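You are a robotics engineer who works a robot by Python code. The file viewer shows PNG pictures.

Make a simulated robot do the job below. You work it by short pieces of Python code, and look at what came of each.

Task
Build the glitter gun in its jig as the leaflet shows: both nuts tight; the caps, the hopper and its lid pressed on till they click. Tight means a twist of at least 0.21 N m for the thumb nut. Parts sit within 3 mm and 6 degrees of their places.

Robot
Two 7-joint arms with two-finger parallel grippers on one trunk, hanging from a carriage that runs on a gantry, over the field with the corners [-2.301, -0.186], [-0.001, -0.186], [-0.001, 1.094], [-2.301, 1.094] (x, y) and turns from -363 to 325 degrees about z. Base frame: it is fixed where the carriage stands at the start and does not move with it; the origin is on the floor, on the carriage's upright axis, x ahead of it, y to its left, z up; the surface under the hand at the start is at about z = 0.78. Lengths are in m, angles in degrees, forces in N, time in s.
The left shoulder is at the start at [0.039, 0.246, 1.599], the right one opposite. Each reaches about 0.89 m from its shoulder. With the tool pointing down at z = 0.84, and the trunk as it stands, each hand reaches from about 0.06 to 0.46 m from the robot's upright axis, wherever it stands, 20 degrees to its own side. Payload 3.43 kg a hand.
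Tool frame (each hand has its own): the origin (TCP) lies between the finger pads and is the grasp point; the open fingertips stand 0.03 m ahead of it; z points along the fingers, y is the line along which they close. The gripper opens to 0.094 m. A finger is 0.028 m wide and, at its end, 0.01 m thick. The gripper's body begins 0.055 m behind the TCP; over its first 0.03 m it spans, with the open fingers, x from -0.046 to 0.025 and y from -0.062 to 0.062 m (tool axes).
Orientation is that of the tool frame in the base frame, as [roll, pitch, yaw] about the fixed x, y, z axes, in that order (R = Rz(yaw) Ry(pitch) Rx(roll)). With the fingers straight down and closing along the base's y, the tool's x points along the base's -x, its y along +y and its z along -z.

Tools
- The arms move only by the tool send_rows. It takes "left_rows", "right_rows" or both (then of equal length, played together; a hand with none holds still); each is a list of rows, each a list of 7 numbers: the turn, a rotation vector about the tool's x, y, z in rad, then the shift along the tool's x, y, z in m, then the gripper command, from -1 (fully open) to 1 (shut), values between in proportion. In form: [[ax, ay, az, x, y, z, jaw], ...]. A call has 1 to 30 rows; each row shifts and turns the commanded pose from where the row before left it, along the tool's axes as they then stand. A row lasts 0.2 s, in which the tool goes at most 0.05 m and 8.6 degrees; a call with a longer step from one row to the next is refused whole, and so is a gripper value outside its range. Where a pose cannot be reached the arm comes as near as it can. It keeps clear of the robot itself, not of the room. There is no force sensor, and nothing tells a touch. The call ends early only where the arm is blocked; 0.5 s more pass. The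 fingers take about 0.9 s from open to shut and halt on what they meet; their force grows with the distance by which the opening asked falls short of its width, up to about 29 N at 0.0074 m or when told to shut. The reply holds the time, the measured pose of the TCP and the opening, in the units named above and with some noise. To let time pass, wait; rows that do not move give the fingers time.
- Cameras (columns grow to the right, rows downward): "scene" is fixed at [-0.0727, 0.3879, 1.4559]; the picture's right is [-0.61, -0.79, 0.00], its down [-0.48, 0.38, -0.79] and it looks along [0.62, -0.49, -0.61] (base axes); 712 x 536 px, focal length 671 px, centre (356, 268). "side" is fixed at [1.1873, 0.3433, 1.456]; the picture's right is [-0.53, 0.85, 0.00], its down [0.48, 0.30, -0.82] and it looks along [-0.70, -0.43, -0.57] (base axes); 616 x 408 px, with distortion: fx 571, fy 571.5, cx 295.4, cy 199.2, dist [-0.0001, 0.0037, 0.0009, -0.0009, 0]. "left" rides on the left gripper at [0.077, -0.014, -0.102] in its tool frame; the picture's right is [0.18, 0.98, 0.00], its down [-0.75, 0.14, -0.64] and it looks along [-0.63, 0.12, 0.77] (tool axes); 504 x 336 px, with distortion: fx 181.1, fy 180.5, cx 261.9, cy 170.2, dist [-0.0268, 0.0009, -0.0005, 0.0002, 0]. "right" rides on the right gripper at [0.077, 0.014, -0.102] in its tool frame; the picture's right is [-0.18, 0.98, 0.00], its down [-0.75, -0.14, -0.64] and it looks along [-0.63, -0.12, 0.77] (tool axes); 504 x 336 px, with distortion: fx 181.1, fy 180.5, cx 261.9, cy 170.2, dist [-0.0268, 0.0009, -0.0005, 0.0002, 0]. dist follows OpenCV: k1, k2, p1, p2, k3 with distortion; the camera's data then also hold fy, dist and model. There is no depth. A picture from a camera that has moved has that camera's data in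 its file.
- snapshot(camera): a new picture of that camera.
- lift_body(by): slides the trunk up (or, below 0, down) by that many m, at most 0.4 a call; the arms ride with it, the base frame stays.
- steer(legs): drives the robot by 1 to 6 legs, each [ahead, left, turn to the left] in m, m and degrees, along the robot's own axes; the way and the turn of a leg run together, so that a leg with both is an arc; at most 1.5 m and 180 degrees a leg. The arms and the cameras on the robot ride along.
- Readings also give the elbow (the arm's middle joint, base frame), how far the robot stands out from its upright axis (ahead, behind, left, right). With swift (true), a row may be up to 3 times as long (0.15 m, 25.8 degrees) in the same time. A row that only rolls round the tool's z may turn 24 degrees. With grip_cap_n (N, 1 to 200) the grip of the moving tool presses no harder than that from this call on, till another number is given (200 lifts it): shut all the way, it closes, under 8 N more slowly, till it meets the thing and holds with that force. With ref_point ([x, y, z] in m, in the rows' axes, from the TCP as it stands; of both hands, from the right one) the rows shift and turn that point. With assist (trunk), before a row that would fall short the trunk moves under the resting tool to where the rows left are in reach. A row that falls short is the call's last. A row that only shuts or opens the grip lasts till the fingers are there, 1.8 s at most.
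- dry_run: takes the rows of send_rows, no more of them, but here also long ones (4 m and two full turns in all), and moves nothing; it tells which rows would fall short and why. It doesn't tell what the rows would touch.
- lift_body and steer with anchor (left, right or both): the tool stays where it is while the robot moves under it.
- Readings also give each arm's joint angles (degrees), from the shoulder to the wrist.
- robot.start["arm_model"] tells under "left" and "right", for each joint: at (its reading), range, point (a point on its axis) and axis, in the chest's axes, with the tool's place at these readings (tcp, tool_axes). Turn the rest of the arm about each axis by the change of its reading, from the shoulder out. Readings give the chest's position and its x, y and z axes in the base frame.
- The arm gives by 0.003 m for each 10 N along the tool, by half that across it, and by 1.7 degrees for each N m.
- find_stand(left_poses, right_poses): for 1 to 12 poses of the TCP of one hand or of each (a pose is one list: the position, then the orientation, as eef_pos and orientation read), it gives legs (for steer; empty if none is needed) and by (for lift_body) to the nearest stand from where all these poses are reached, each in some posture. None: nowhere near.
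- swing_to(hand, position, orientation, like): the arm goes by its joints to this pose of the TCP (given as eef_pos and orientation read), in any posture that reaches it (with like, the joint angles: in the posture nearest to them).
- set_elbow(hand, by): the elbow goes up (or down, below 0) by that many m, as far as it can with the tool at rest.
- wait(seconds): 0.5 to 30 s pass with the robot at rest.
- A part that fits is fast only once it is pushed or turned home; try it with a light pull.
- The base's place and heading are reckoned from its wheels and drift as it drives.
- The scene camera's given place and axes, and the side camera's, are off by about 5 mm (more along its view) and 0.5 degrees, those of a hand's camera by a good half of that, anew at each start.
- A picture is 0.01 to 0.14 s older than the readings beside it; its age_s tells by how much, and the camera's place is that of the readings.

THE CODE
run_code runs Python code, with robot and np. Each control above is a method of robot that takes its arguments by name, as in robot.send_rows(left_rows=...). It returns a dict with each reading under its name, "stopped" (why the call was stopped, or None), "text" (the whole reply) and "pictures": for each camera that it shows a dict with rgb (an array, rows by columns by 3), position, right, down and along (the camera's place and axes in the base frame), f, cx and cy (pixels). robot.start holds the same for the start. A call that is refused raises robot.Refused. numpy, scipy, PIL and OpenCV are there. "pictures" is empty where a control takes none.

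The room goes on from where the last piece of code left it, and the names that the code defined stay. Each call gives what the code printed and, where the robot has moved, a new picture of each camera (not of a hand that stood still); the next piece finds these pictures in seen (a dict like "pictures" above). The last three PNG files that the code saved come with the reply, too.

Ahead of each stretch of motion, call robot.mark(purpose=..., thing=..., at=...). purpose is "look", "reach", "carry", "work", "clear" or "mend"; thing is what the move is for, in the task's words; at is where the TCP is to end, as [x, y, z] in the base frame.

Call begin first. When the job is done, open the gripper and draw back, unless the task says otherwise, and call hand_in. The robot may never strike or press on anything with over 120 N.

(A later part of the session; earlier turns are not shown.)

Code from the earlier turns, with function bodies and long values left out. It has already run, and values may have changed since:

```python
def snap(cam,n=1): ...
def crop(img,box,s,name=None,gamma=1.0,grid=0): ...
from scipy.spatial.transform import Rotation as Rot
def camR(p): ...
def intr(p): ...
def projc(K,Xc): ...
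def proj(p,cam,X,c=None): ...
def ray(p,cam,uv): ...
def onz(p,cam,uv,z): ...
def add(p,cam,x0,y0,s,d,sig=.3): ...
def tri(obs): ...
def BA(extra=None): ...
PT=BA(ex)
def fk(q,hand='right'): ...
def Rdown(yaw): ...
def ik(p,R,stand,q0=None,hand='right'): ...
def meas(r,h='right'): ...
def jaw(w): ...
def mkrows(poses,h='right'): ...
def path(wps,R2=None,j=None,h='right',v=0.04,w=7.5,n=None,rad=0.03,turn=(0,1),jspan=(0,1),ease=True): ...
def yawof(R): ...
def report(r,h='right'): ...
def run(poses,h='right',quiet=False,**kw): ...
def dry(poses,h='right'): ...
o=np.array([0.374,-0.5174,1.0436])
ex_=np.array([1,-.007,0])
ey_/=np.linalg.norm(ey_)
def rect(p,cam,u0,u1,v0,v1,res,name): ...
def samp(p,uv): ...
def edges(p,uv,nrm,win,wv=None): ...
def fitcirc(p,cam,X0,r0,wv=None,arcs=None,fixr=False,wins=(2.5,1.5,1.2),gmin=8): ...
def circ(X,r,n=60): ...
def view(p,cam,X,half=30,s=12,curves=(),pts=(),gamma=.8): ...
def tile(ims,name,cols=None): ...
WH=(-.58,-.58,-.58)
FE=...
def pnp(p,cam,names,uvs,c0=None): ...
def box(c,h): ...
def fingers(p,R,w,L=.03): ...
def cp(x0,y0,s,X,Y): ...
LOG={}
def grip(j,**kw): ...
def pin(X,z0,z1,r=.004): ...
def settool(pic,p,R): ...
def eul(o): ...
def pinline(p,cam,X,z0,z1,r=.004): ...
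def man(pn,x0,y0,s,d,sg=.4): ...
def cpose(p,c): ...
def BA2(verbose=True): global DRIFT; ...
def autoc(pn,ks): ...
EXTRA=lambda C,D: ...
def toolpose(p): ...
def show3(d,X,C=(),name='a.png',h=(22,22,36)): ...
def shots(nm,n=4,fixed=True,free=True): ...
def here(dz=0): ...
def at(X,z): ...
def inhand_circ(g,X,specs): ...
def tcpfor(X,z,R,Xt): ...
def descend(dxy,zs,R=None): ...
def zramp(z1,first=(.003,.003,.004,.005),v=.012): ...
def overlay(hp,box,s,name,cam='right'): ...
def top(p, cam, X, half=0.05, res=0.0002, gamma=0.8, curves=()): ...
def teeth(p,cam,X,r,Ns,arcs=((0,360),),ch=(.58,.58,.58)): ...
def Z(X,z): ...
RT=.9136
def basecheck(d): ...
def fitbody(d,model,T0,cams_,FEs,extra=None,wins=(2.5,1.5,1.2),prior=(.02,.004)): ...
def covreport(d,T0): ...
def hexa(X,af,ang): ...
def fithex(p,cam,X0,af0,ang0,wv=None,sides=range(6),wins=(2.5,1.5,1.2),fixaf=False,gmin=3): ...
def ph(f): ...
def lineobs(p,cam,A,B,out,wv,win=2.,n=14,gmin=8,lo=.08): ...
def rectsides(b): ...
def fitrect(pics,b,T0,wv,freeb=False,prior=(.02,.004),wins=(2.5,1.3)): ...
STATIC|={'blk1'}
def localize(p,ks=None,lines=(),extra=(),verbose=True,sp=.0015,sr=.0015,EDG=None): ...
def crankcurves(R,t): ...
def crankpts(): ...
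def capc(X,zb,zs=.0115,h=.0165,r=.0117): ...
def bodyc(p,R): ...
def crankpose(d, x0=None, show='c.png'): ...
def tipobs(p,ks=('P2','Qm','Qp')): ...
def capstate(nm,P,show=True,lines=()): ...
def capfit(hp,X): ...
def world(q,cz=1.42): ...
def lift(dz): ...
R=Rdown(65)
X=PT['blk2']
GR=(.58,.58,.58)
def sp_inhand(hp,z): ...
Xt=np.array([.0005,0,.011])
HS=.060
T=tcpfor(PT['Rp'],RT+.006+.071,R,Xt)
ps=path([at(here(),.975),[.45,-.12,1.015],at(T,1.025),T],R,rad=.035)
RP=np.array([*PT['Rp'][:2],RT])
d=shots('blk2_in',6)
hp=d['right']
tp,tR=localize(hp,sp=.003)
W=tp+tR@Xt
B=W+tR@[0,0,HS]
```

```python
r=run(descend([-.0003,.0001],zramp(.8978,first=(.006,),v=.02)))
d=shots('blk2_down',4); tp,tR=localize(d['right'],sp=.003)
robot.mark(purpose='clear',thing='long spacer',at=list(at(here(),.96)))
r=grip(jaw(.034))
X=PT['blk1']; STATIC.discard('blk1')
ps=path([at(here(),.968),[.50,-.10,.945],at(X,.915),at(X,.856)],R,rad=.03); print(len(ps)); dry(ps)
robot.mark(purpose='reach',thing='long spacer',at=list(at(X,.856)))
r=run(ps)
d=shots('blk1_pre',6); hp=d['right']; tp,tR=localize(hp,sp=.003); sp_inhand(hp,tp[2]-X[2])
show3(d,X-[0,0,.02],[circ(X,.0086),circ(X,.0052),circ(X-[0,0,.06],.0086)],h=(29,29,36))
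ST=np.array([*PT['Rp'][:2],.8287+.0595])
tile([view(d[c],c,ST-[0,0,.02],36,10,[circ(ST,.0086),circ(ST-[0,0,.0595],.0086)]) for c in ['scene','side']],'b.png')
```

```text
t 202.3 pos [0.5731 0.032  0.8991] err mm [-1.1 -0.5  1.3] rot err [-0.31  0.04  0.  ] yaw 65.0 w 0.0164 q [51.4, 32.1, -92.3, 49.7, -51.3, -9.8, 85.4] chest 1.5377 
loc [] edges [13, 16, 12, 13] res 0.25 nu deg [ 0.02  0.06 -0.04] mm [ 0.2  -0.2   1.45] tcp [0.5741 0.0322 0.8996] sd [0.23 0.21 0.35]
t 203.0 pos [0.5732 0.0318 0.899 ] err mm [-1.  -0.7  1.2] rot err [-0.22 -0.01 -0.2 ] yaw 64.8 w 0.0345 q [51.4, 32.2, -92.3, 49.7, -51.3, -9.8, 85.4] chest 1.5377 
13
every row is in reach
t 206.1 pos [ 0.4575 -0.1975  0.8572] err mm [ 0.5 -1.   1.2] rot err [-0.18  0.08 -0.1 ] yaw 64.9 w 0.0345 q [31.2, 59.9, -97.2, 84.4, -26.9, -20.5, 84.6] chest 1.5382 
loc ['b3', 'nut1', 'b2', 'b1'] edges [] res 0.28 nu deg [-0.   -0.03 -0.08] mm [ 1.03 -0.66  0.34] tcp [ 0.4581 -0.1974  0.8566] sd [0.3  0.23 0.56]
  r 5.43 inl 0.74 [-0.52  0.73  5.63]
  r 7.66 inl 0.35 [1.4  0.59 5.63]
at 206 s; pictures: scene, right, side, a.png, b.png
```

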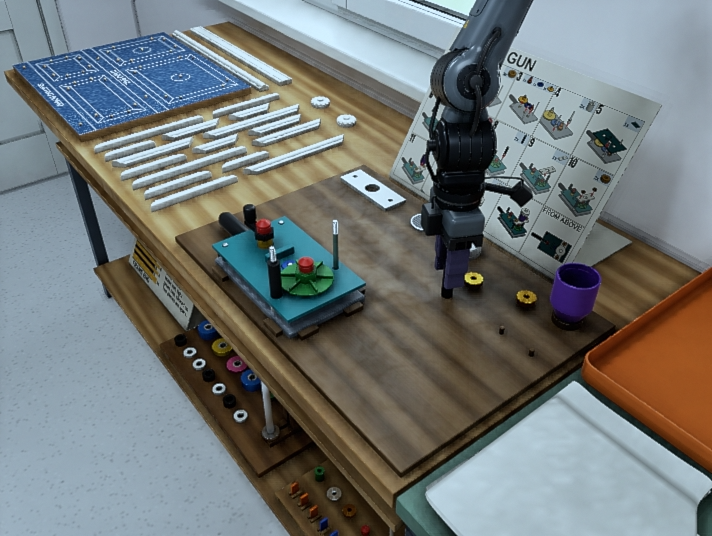

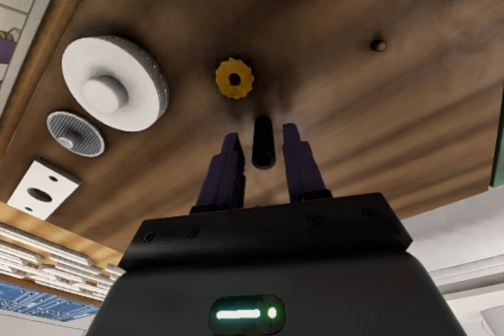

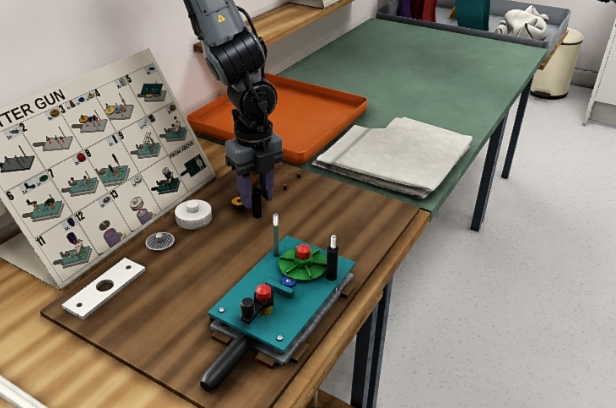

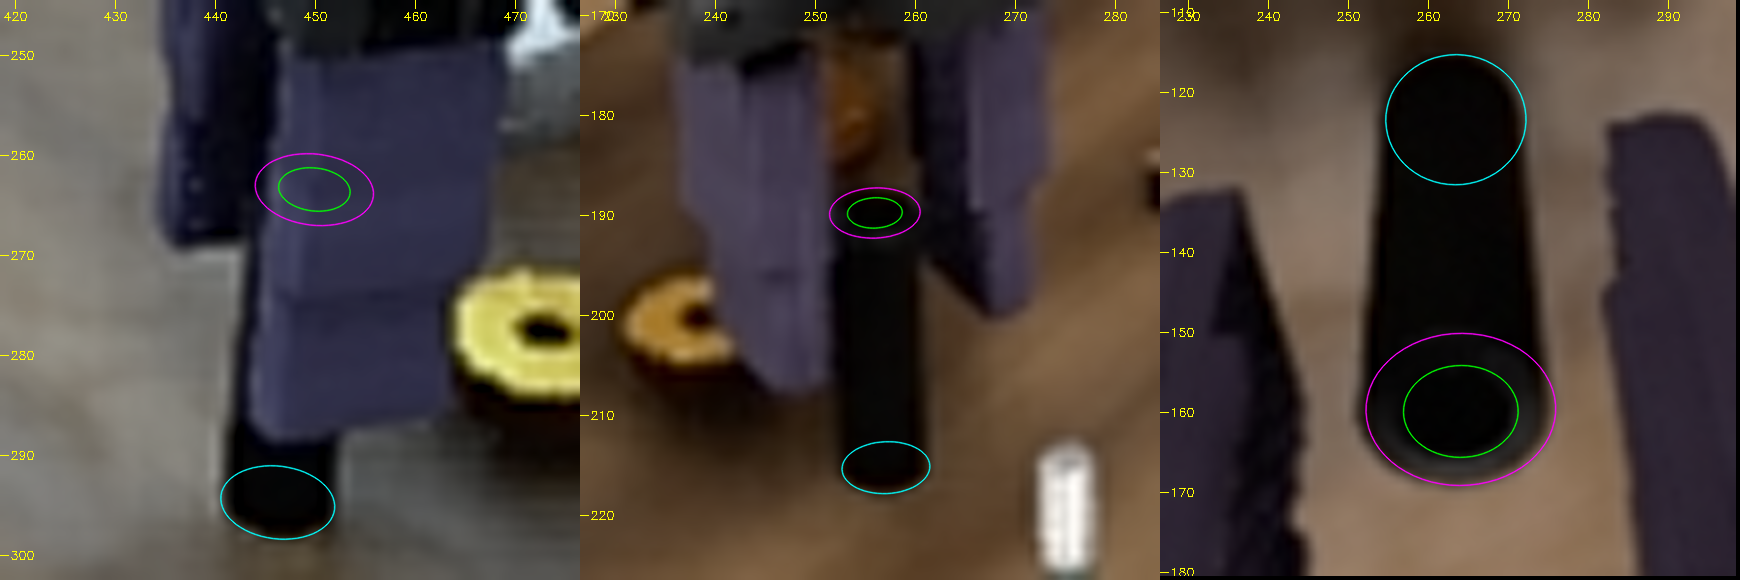

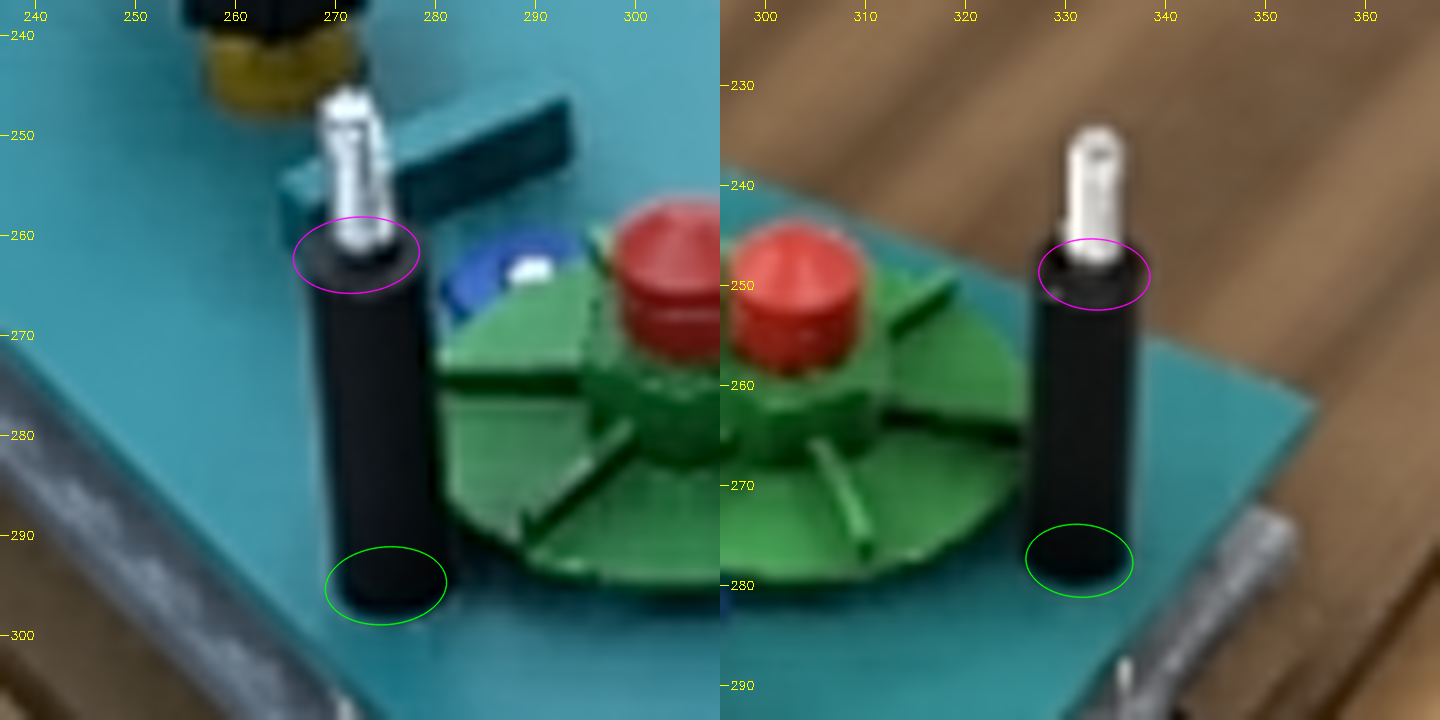

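```python
r=grip(1.0)
d=shots('blk1_grip',6,fixed=False)
Xt=np.array([-.0004,0,.0056]); HS=.060
T=tcpfor(PT['Rm'],RT+.006+.0656,R,Xt)
ps=path([at(here(),.93),[.52,-.13,1.015],at(T,1.022),T],R,rad=.035); print(len(ps)); dry(ps)
robot.mark(purpose='carry',thing='long spacer',at=list(T))
r=run(ps)
d=shots('blk1_over',8); hp=d['right']; tp,tR=localize(hp,sp=.003)
W=tp+tR@Xt; B=W+tR@[0,0,HS]; print('bottom',B,'off',((PT['Rm']-B)[:2]*1e3).round(2))
RM=np.array([*PT['Rm'][:2],RT])
show3(d,B,[circ(B,.0086),circ(RM,.0039),circ(W,.0086)],h=(18,18,29))
```

```text
t 206.8 pos [ 0.4571 -0.1973  0.8573] err mm [ 0.1 -0.8  1.3] rot err [-0.18  0.08 -0.1 ] yaw 64.9 w 0.0169 q [31.2, 59.9, -97.1, 84.5, -26.9, -20.6, 84.6] chest 1.5382 
10
every row is in reach
t 209.2 pos [ 0.5733 -0.0747  0.9873] err mm [-0.8 -0.5  2.1] rot err [-0.05  0.13 -0.1 ] yaw 64.9 w 0.0168 q [50.9, 58.1, -87.3, 83.0, -56.3, -15.7, 90.2] chest 1.5401 
loc ['b2', 'b1'] edges [20, 11, 1, 20] res 0.26 nu deg [-0.07 -0.01 -0.09] mm [0.61 0.43 0.13] tcp [ 0.5745 -0.0739  0.9859] sd [0.28 0.35 0.4 ]
bottom [ 0.5745 -0.0737  0.9203] off [-0.27 -0.17]
at 209 s; pictures: scene, right, side, a.png
```

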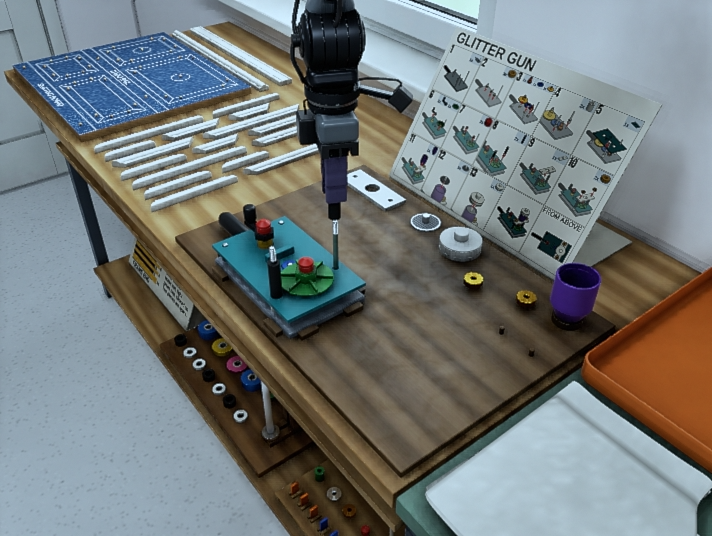

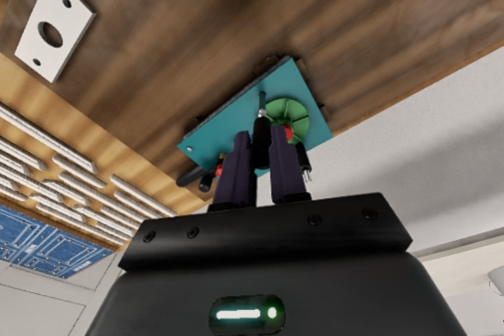

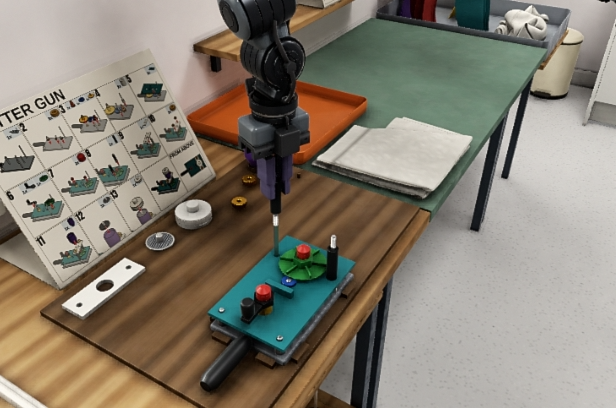

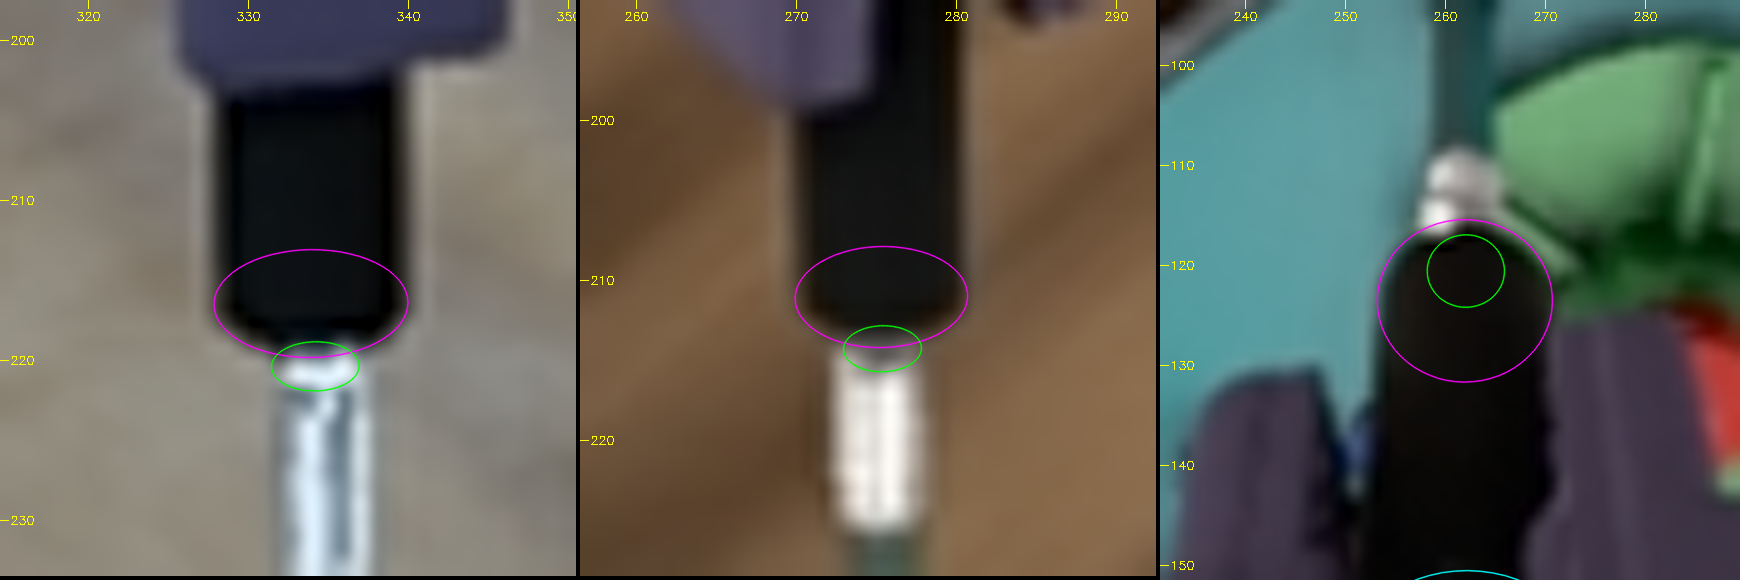

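```python
robot.mark(purpose='carry',thing='long spacer',at=list(at(here(),.894)))
r=run(descend([-.0003,-.0004],[.9825,.9795,.9765,.9735,.969]))
d=shots('blk1_in',6); hp=d['right']; tp,tR=localize(hp,sp=.003)
W=tp+tR@Xt; B=W+tR@[0,0,HS]; print('bottom',B,'off',((PT['Rm']-B)[:2]*1e3).round(2))
show3(d,B,[circ(B,.0086),circ(RM,.0039),circ(W,.0086)],h=(18,18,29))
```

```text
t 210.5 pos [ 0.5729 -0.0752  0.97  ] err mm [-0.9 -0.6  1. ] rot err [-0.05  0.13 -0.1 ] yaw 64.9 w 0.0168 q [49.5, 56.7, -87.6, 80.4, -54.3, -15.5, 88.8] chest 1.5401 
loc ['b2', 'b1'] edges [20, 10, 1, 20] res 0.27 nu deg [-0.04 -0.01 -0.04] mm [ 0.56 -0.21  0.52] tcp [ 0.5741 -0.075   0.9698] sd [0.25 0.3  0.37]
bottom [ 0.5742 -0.0747  0.9042] off [0.11 0.87]
at 211 s; pictures: scene, right, side, a.png
```

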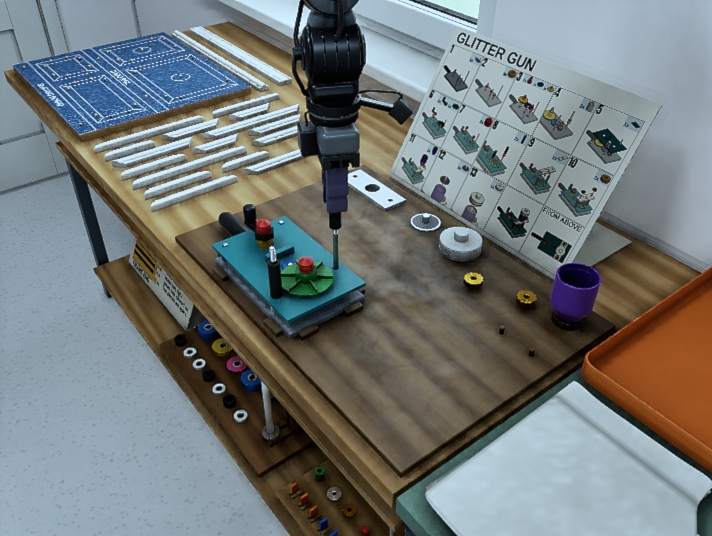

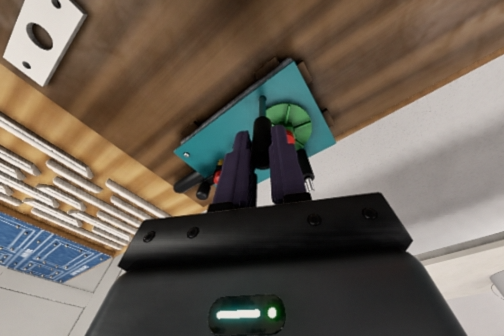

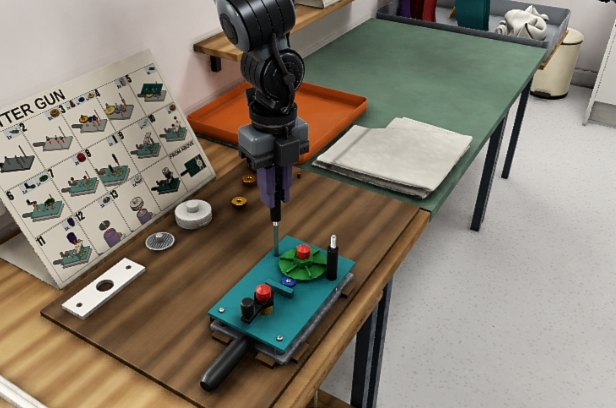

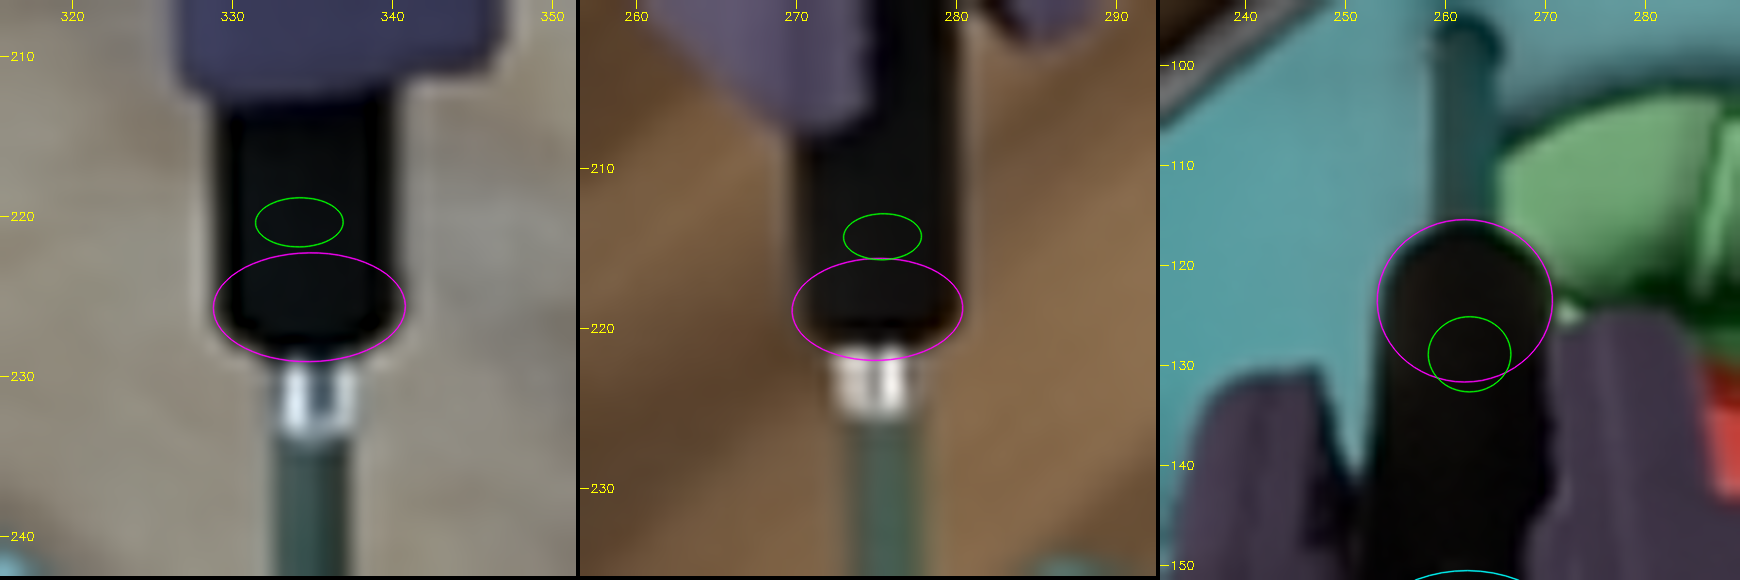

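```python
r=run(descend([0,.0004],zramp(.8932,first=(.006,),v=.02)))
d=shots('blk1_down',6); tp,tR=localize(d['right'],sp=.003)
robot.mark(purpose='clear',thing='long spacer',at=list(at(here(),.96)))
r=grip(jaw(.034))
Xc=PT['b2']
def rectc(c,a,b,yaw=0):
    Rz=Rot.from_euler('z',yaw,degrees=True).as_matrix()
    return np.array([[a,b,0],[-a,b,0],[-a,-b,0],[a,-b,0],[a,b,0]])@Rz.T+c
yb=np.degrees(np.arctan2(*(PT['b1']-PT['b3'])[1::-1])); print(yb)
C=[rectc(Xc,.069,.024,yb),circ(Xc,.014),circ(PT['b1'],.0045),circ(PT['b3'],.0045)]
tile([top(d['scene'],'scene',Xc,.085,.00025,curves=C),top(d['side'],'side',Xc,.085,.00025,curves=C),top(LOG['red1_clear']['right'],'right',Xc,.085,.00025,curves=C)],'a.png')
```

```text
t 212.1 pos [ 0.5739 -0.074   0.8948] err mm [0.1 0.2 1.6] rot err [-0.05  0.13 -0.1 ] yaw 64.9 w 0.0168 q [45.4, 47.6, -91.3, 64.7, -45.6, -11.5, 83.3] chest 1.5397 
loc [] edges [16, 5, 19] res 0.12 nu deg [-0.   -0.01  0.1 ] mm [ 0.61 -0.43  1.1 ] tcp [ 0.5744 -0.0746  0.8947] sd [0.17 0.2  0.37]
t 212.8 pos [ 0.574  -0.074   0.8948] err mm [0.2 0.2 1.6] rot err [-0.05  0.13 -0.1 ] yaw 64.9 w 0.0336 q [45.3, 47.6, -91.3, 64.7, -45.6, -11.5, 83.2] chest 1.5396 
-0.4745823625255772
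at 213 s; pictures: scene, right, side
```

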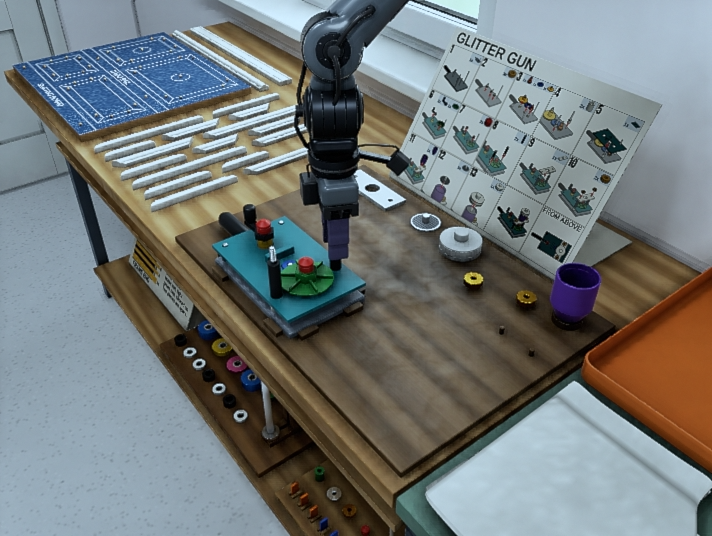

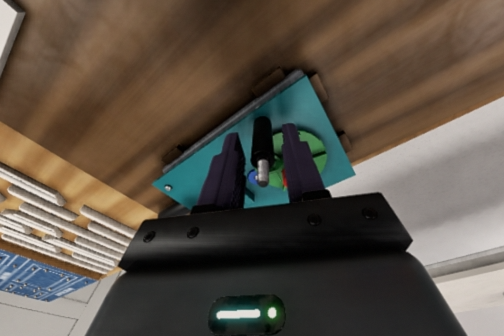

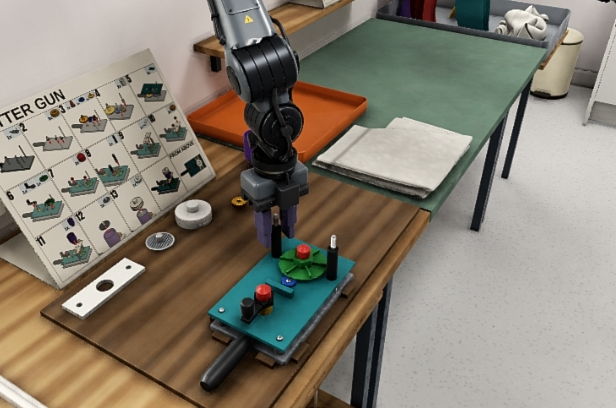

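```python
d=LOG['blk1_pre']
tile([top(d['scene'],'scene',Xc,.085,.0003,curves=C),top(d['side'],'side',Xc,.085,.0003,curves=C),top(LOG['red1_clear']['right'],'right',Xc,.085,.0003,curves=C)],'a.png')
Rb,tb,bb=fitrect([(d['scene'],'scene'),(d['side'],'side')],(-.069,.069,-.024,.024),(Rot.from_euler('z',yb,degrees=True).as_matrix(),Xc),WH,freeb=True,prior=(.002,.0003))
sc=LOG['blk2_over']['scene']
print(o,ex_,ey_)
crop(sc['rgbf'],(385,90,625,285),8,'b.png',.9);
```

```text
rect n 112 med res 0.36 t [ 0.7586 -0.2936  0.7985] rot [ 0.02 -0.19 -0.2 ] [-0.0683  0.0683 -0.0242  0.0244]
[ 0.374  -0.5174  1.0436] [ 1.    -0.007  0.   ] [ 0.0099  0.5041 -0.8636]
at 213 s; pictures: a.png, b.png
```

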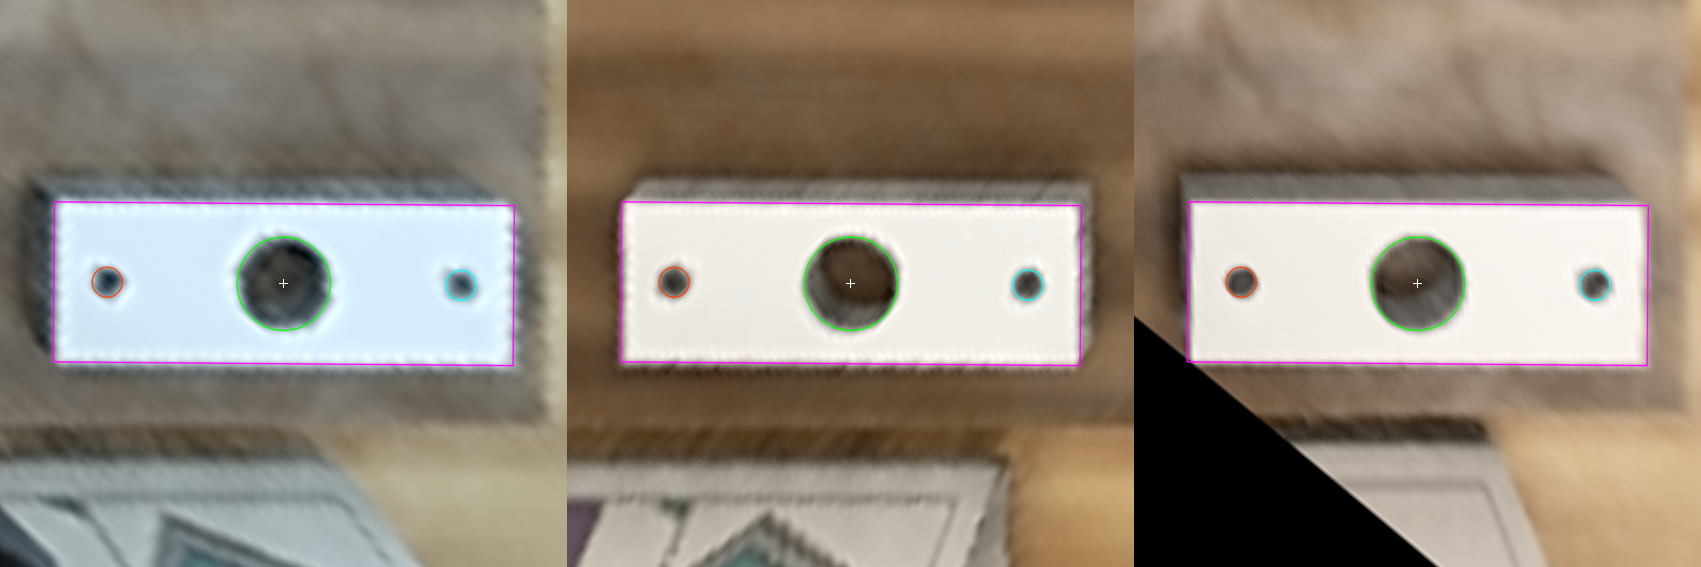

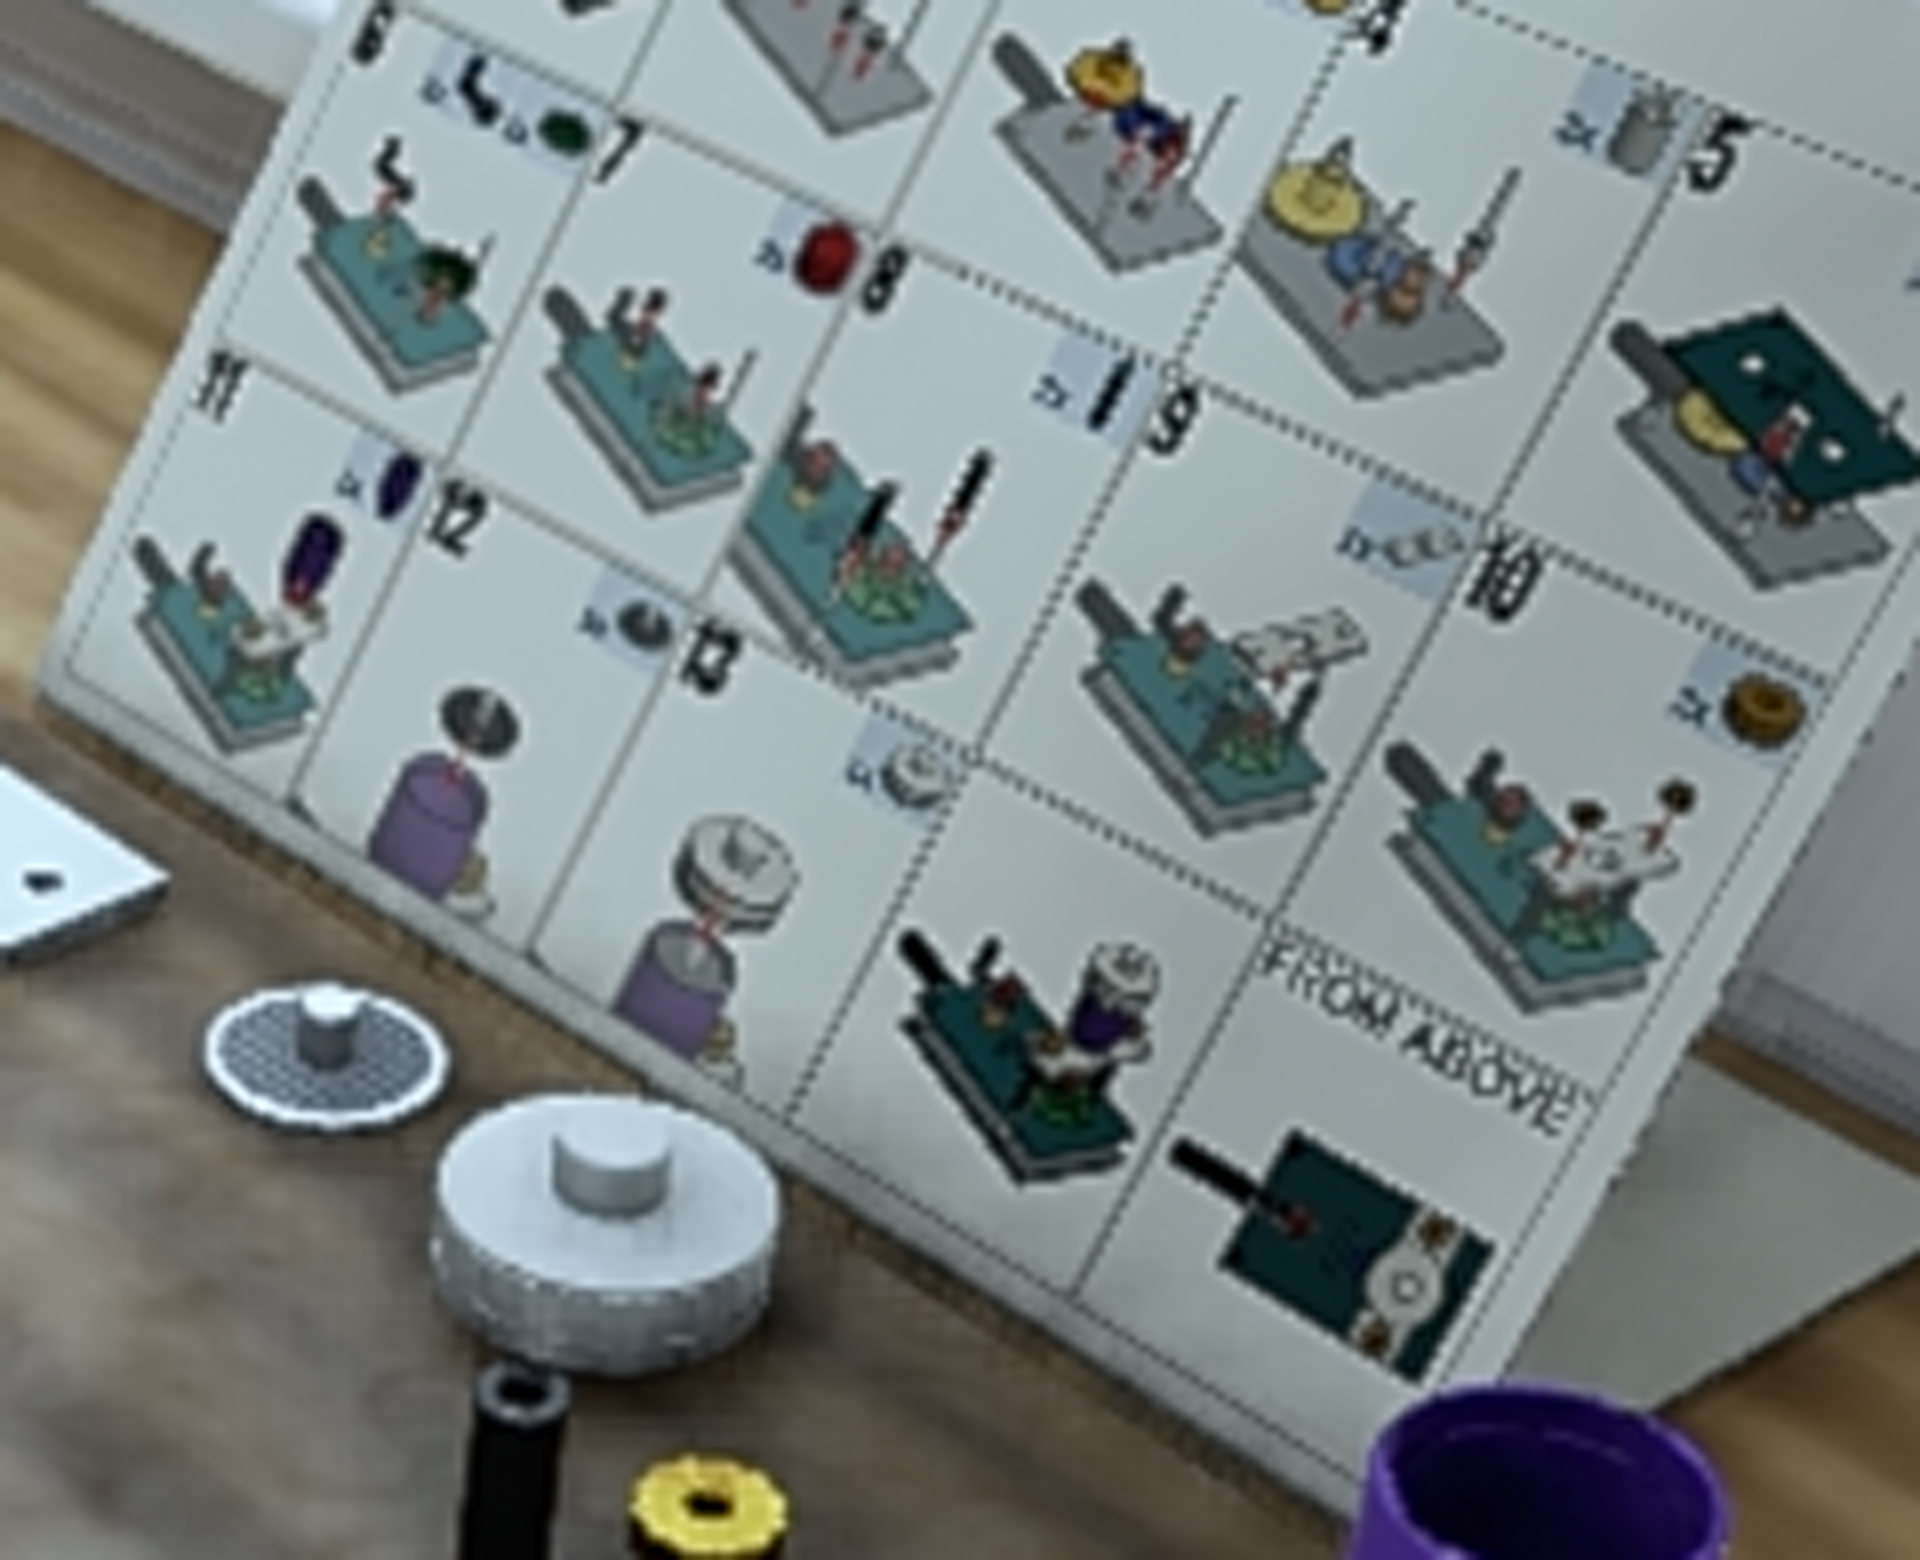

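```python
R=Rdown(-.45); X=np.array([.7566,-.2936,.7984])
ps=path([at(here(),.975),at(X,.98)],R,jaw(.066),rad=.03,turn=(.2,1),jspan=(.25,.7)); print(len(ps)); dry(ps)
robot.mark(purpose='reach',thing='bridge',at=list(at(X,.8225)))
r=run(ps)
lift(-.135)
d=shots('br_hover',6); hp=d['right']; tp,tR=localize(hp,sp=.003,EDG=[])
print('bridge centre in tool',(tR.T@(PT['b2']-tp)*1e3).round(2),'yaw',yawof(tR))
dry(path([at(X,.8222)],n=3))
```

```text
15
every row is in reach
t 216.4 pos [ 0.7553 -0.2942  0.9814] err mm [-1.3 -0.6  1.4] rot err [ 0.1  -0.   -0.05] yaw -0.5 w 0.0666 q [49.4, 52.4, -86.3, 20.9, -55.8, 17.1, 109.0] chest 1.5367 
t 218.6 pos [ 0.7545 -0.2922  0.8456] err mm [-2.1  1.4  0.6] rot err [ 0.1  -0.1  -0.05] yaw -0.5 w 0.0666 q [49.7, 51.7, -87.7, 19.8, -55.4, 18.2, 109.3] chest 1.4041 
loc ['b3', 'b2', 'b1'] edges [] res 0.14 nu deg [-0.    0.    0.01] mm [-0.52 -0.5   0.62] tcp [ 0.7556 -0.2938  0.8458] sd [0.14 0.11 0.33]
bridge centre in tool [-2.92  0.12 47.41] yaw -0.4863666709022336
every row is in reach
at 219 s; pictures: scene, right, left, side
```

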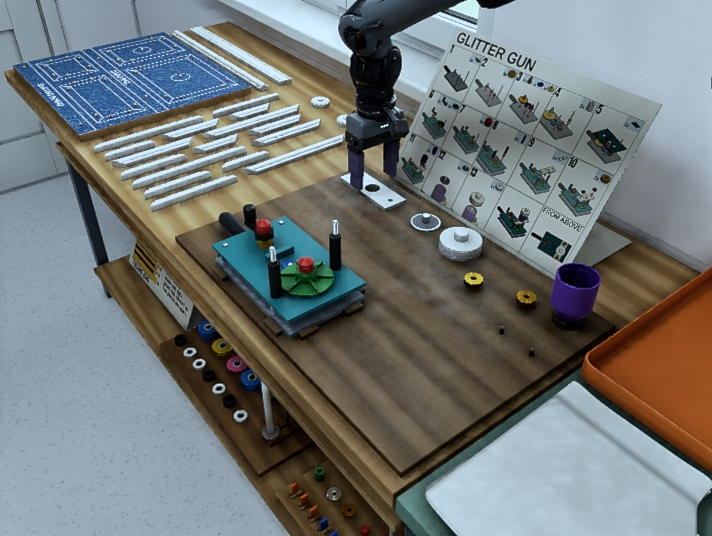

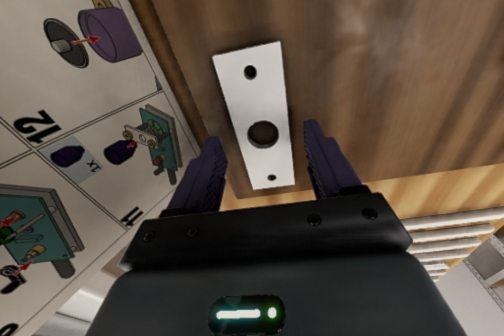

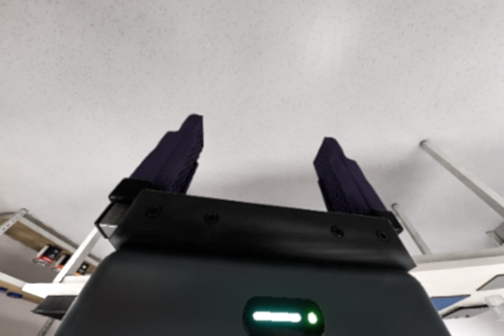

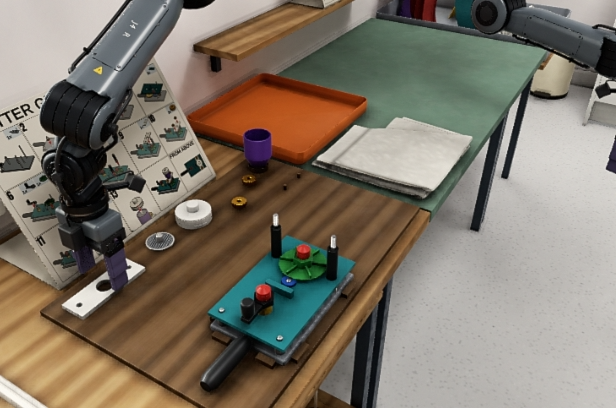

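```python
r=run(path([at(X,.822)],n=3))
d=shots('br_pre',6); hp=d['right']; tp,tR=localize(hp,sp=.003,EDG=[])
print('bridge centre in tool',(tR.T@(PT['b2']-tp)*1e3).round(2),'yaw',yawof(tR))
if tp[2]<.8245:
    r=grip(1.0)
    d=shots('br_grip',6); hp=d['right']; tp2,tR2=localize(hp,sp=.003,EDG=[])
    print('bridge centre in tool',(tR2.T@(PT['b2']-tp2)*1e3).round(2),'yaw',yawof(tR2))
```

```text
t 219.7 pos [ 0.7548 -0.293   0.8226] err mm [-1.8  0.6  0.6] rot err [ 0.1  -0.   -0.05] yaw -0.5 w 0.0666 q [49.6, 45.8, -108.8, 13.4, -43.6, 34.1, 123.7] chest 1.4041 
loc ['b3', 'b2', 'b1'] edges [] res 0.14 nu deg [-0.   -0.01  0.01] mm [-0.82 -0.46  0.3 ] tcp [ 0.7553 -0.2939  0.8225] sd [0.13 0.08 0.33]
bridge centre in tool [-3.22  0.32 24.08] yaw -0.4881718386757596
t 220.9 pos [ 0.7548 -0.2933  0.8227] err mm [-1.8  0.3  0.7] rot err [ 0.   -0.   -0.05] yaw -0.5 w 0.0471 q [49.6, 45.8, -108.9, 13.4, -43.6, 34.1, 123.7] chest 1.404 
loc ['b3', 'b2', 'b1'] edges [] res 0.08 nu deg [-0.   -0.01  0.  ] mm [-0.79  0.01  0.32] tcp [ 0.7554 -0.2935  0.8225] sd [0.13 0.08 0.3 ]
bridge centre in tool [-3.2  -0.04 24.12] yaw -0.495865225457868
at 221 s; pictures: scene, right, side
```

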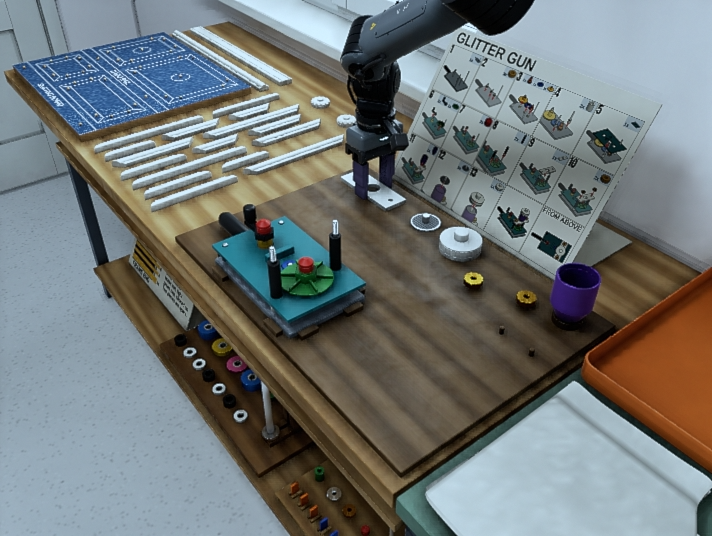

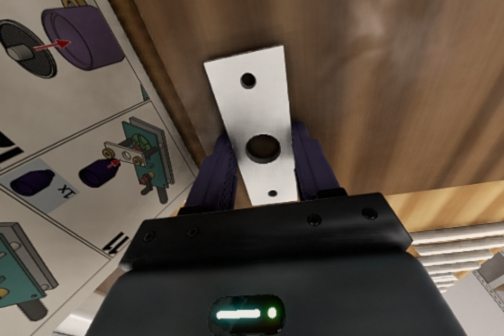

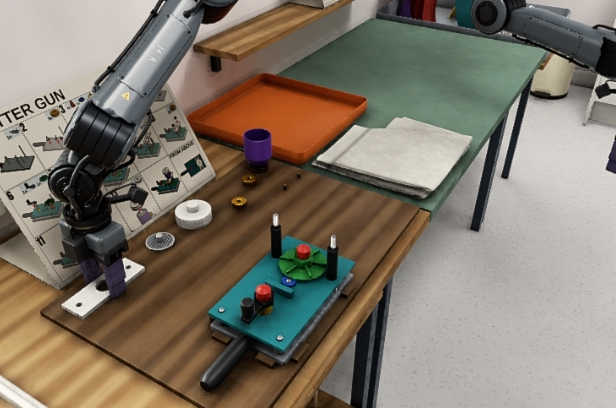

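```python
for k in ['b1','b2','b3']: STATIC.discard(k)
Xt=np.array([-.0032,0,.0241]); R=Rdown(90.05)
MID=(PT['Rm']+PT['Rp'])/2+[-.0002,-.0004,0]
T=tcpfor(MID,.9505,R,Xt)
robot.mark(purpose='carry',thing='bridge',at=list(T))
lift(.135)
ps=path([[.66,-.15,.985],at(T,.982),T],R,rad=.025,turn=(.05,.8)); print(len(ps)); dry(ps)
r=run(ps)
d=shots('br_over',8); hp=d['right']; tp,tR=localize(hp,sp=.003)
W=tp+tR@Xt; print('centre',W,'off',((MID-W)[:2]*1e3).round(2),'yaw',yawof(tR))
model={'b1':np.array([.053,0,0]),'b2':np.zeros(3),'b3':np.array([-.053,0,0])}
Rw=Rot.from_euler('z',yawof(tR),degrees=True).as_matrix()
Rb,tb=fitbody(d,model,(Rw,W),['scene','side'],FE)
Rb2,tb2=fitbody(d,model,(Rw,W),['right'],FE)
C=[rectc(W,.0683,.0243,yawof(tR)),circ(W+Rw@model['b1'],.0045),circ(W+Rw@model['b3'],.0045),circ(RM,.0039),circ(RP,.0039)]
show3(d,W,C,h=(58,58,96))
```

```text
t 223.1 pos [ 0.7544 -0.2946  0.9582] err mm [-2.2 -1.   1.2] rot err [ 0.   -0.   -0.05] yaw -0.5 w 0.0471 q [49.8, 46.4, -108.4, 14.6, -43.7, 33.3, 123.7] chest 1.5376 
21
every row is in reach
t 227.8 pos [ 0.5717 -0.0247  0.9517] err mm [-2.3 -0.3  1.2] rot err [ 0.1  -0.2  -0.15] yaw 89.9 w 0.0471 q [60.4, 46.9, -105.3, 73.1, -48.7, -9.1, 71.2] chest 1.5417 
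loc [] edges [20, 16, 8, 17] res 0.46 nu deg [-0.03  0.01 -0.01] mm [-0.88  1.75  0.46] tcp [ 0.5726 -0.0228  0.9513] sd [0.26 0.25 0.31]
centre [ 0.5726 -0.0195  0.9272] off [ 1.37 -1.71] yaw 89.88754254876126
body [('sc', 'b1'), ('sc', 'b3'), ('si', 'b1'), ('si', 'b3')] res 0.86 t [ 0.5721 -0.0214  0.9275] rot [ 0.07 -0.07 90.31]
body [('ri', 'b1'), ('ri', 'b2'), ('ri', 'b3')] res 0.39 t [ 0.5727 -0.0196  0.9273] rot [ 0.08 -0.08 89.89]
at 228 s; pictures: scene, right, left, side, a.png
```

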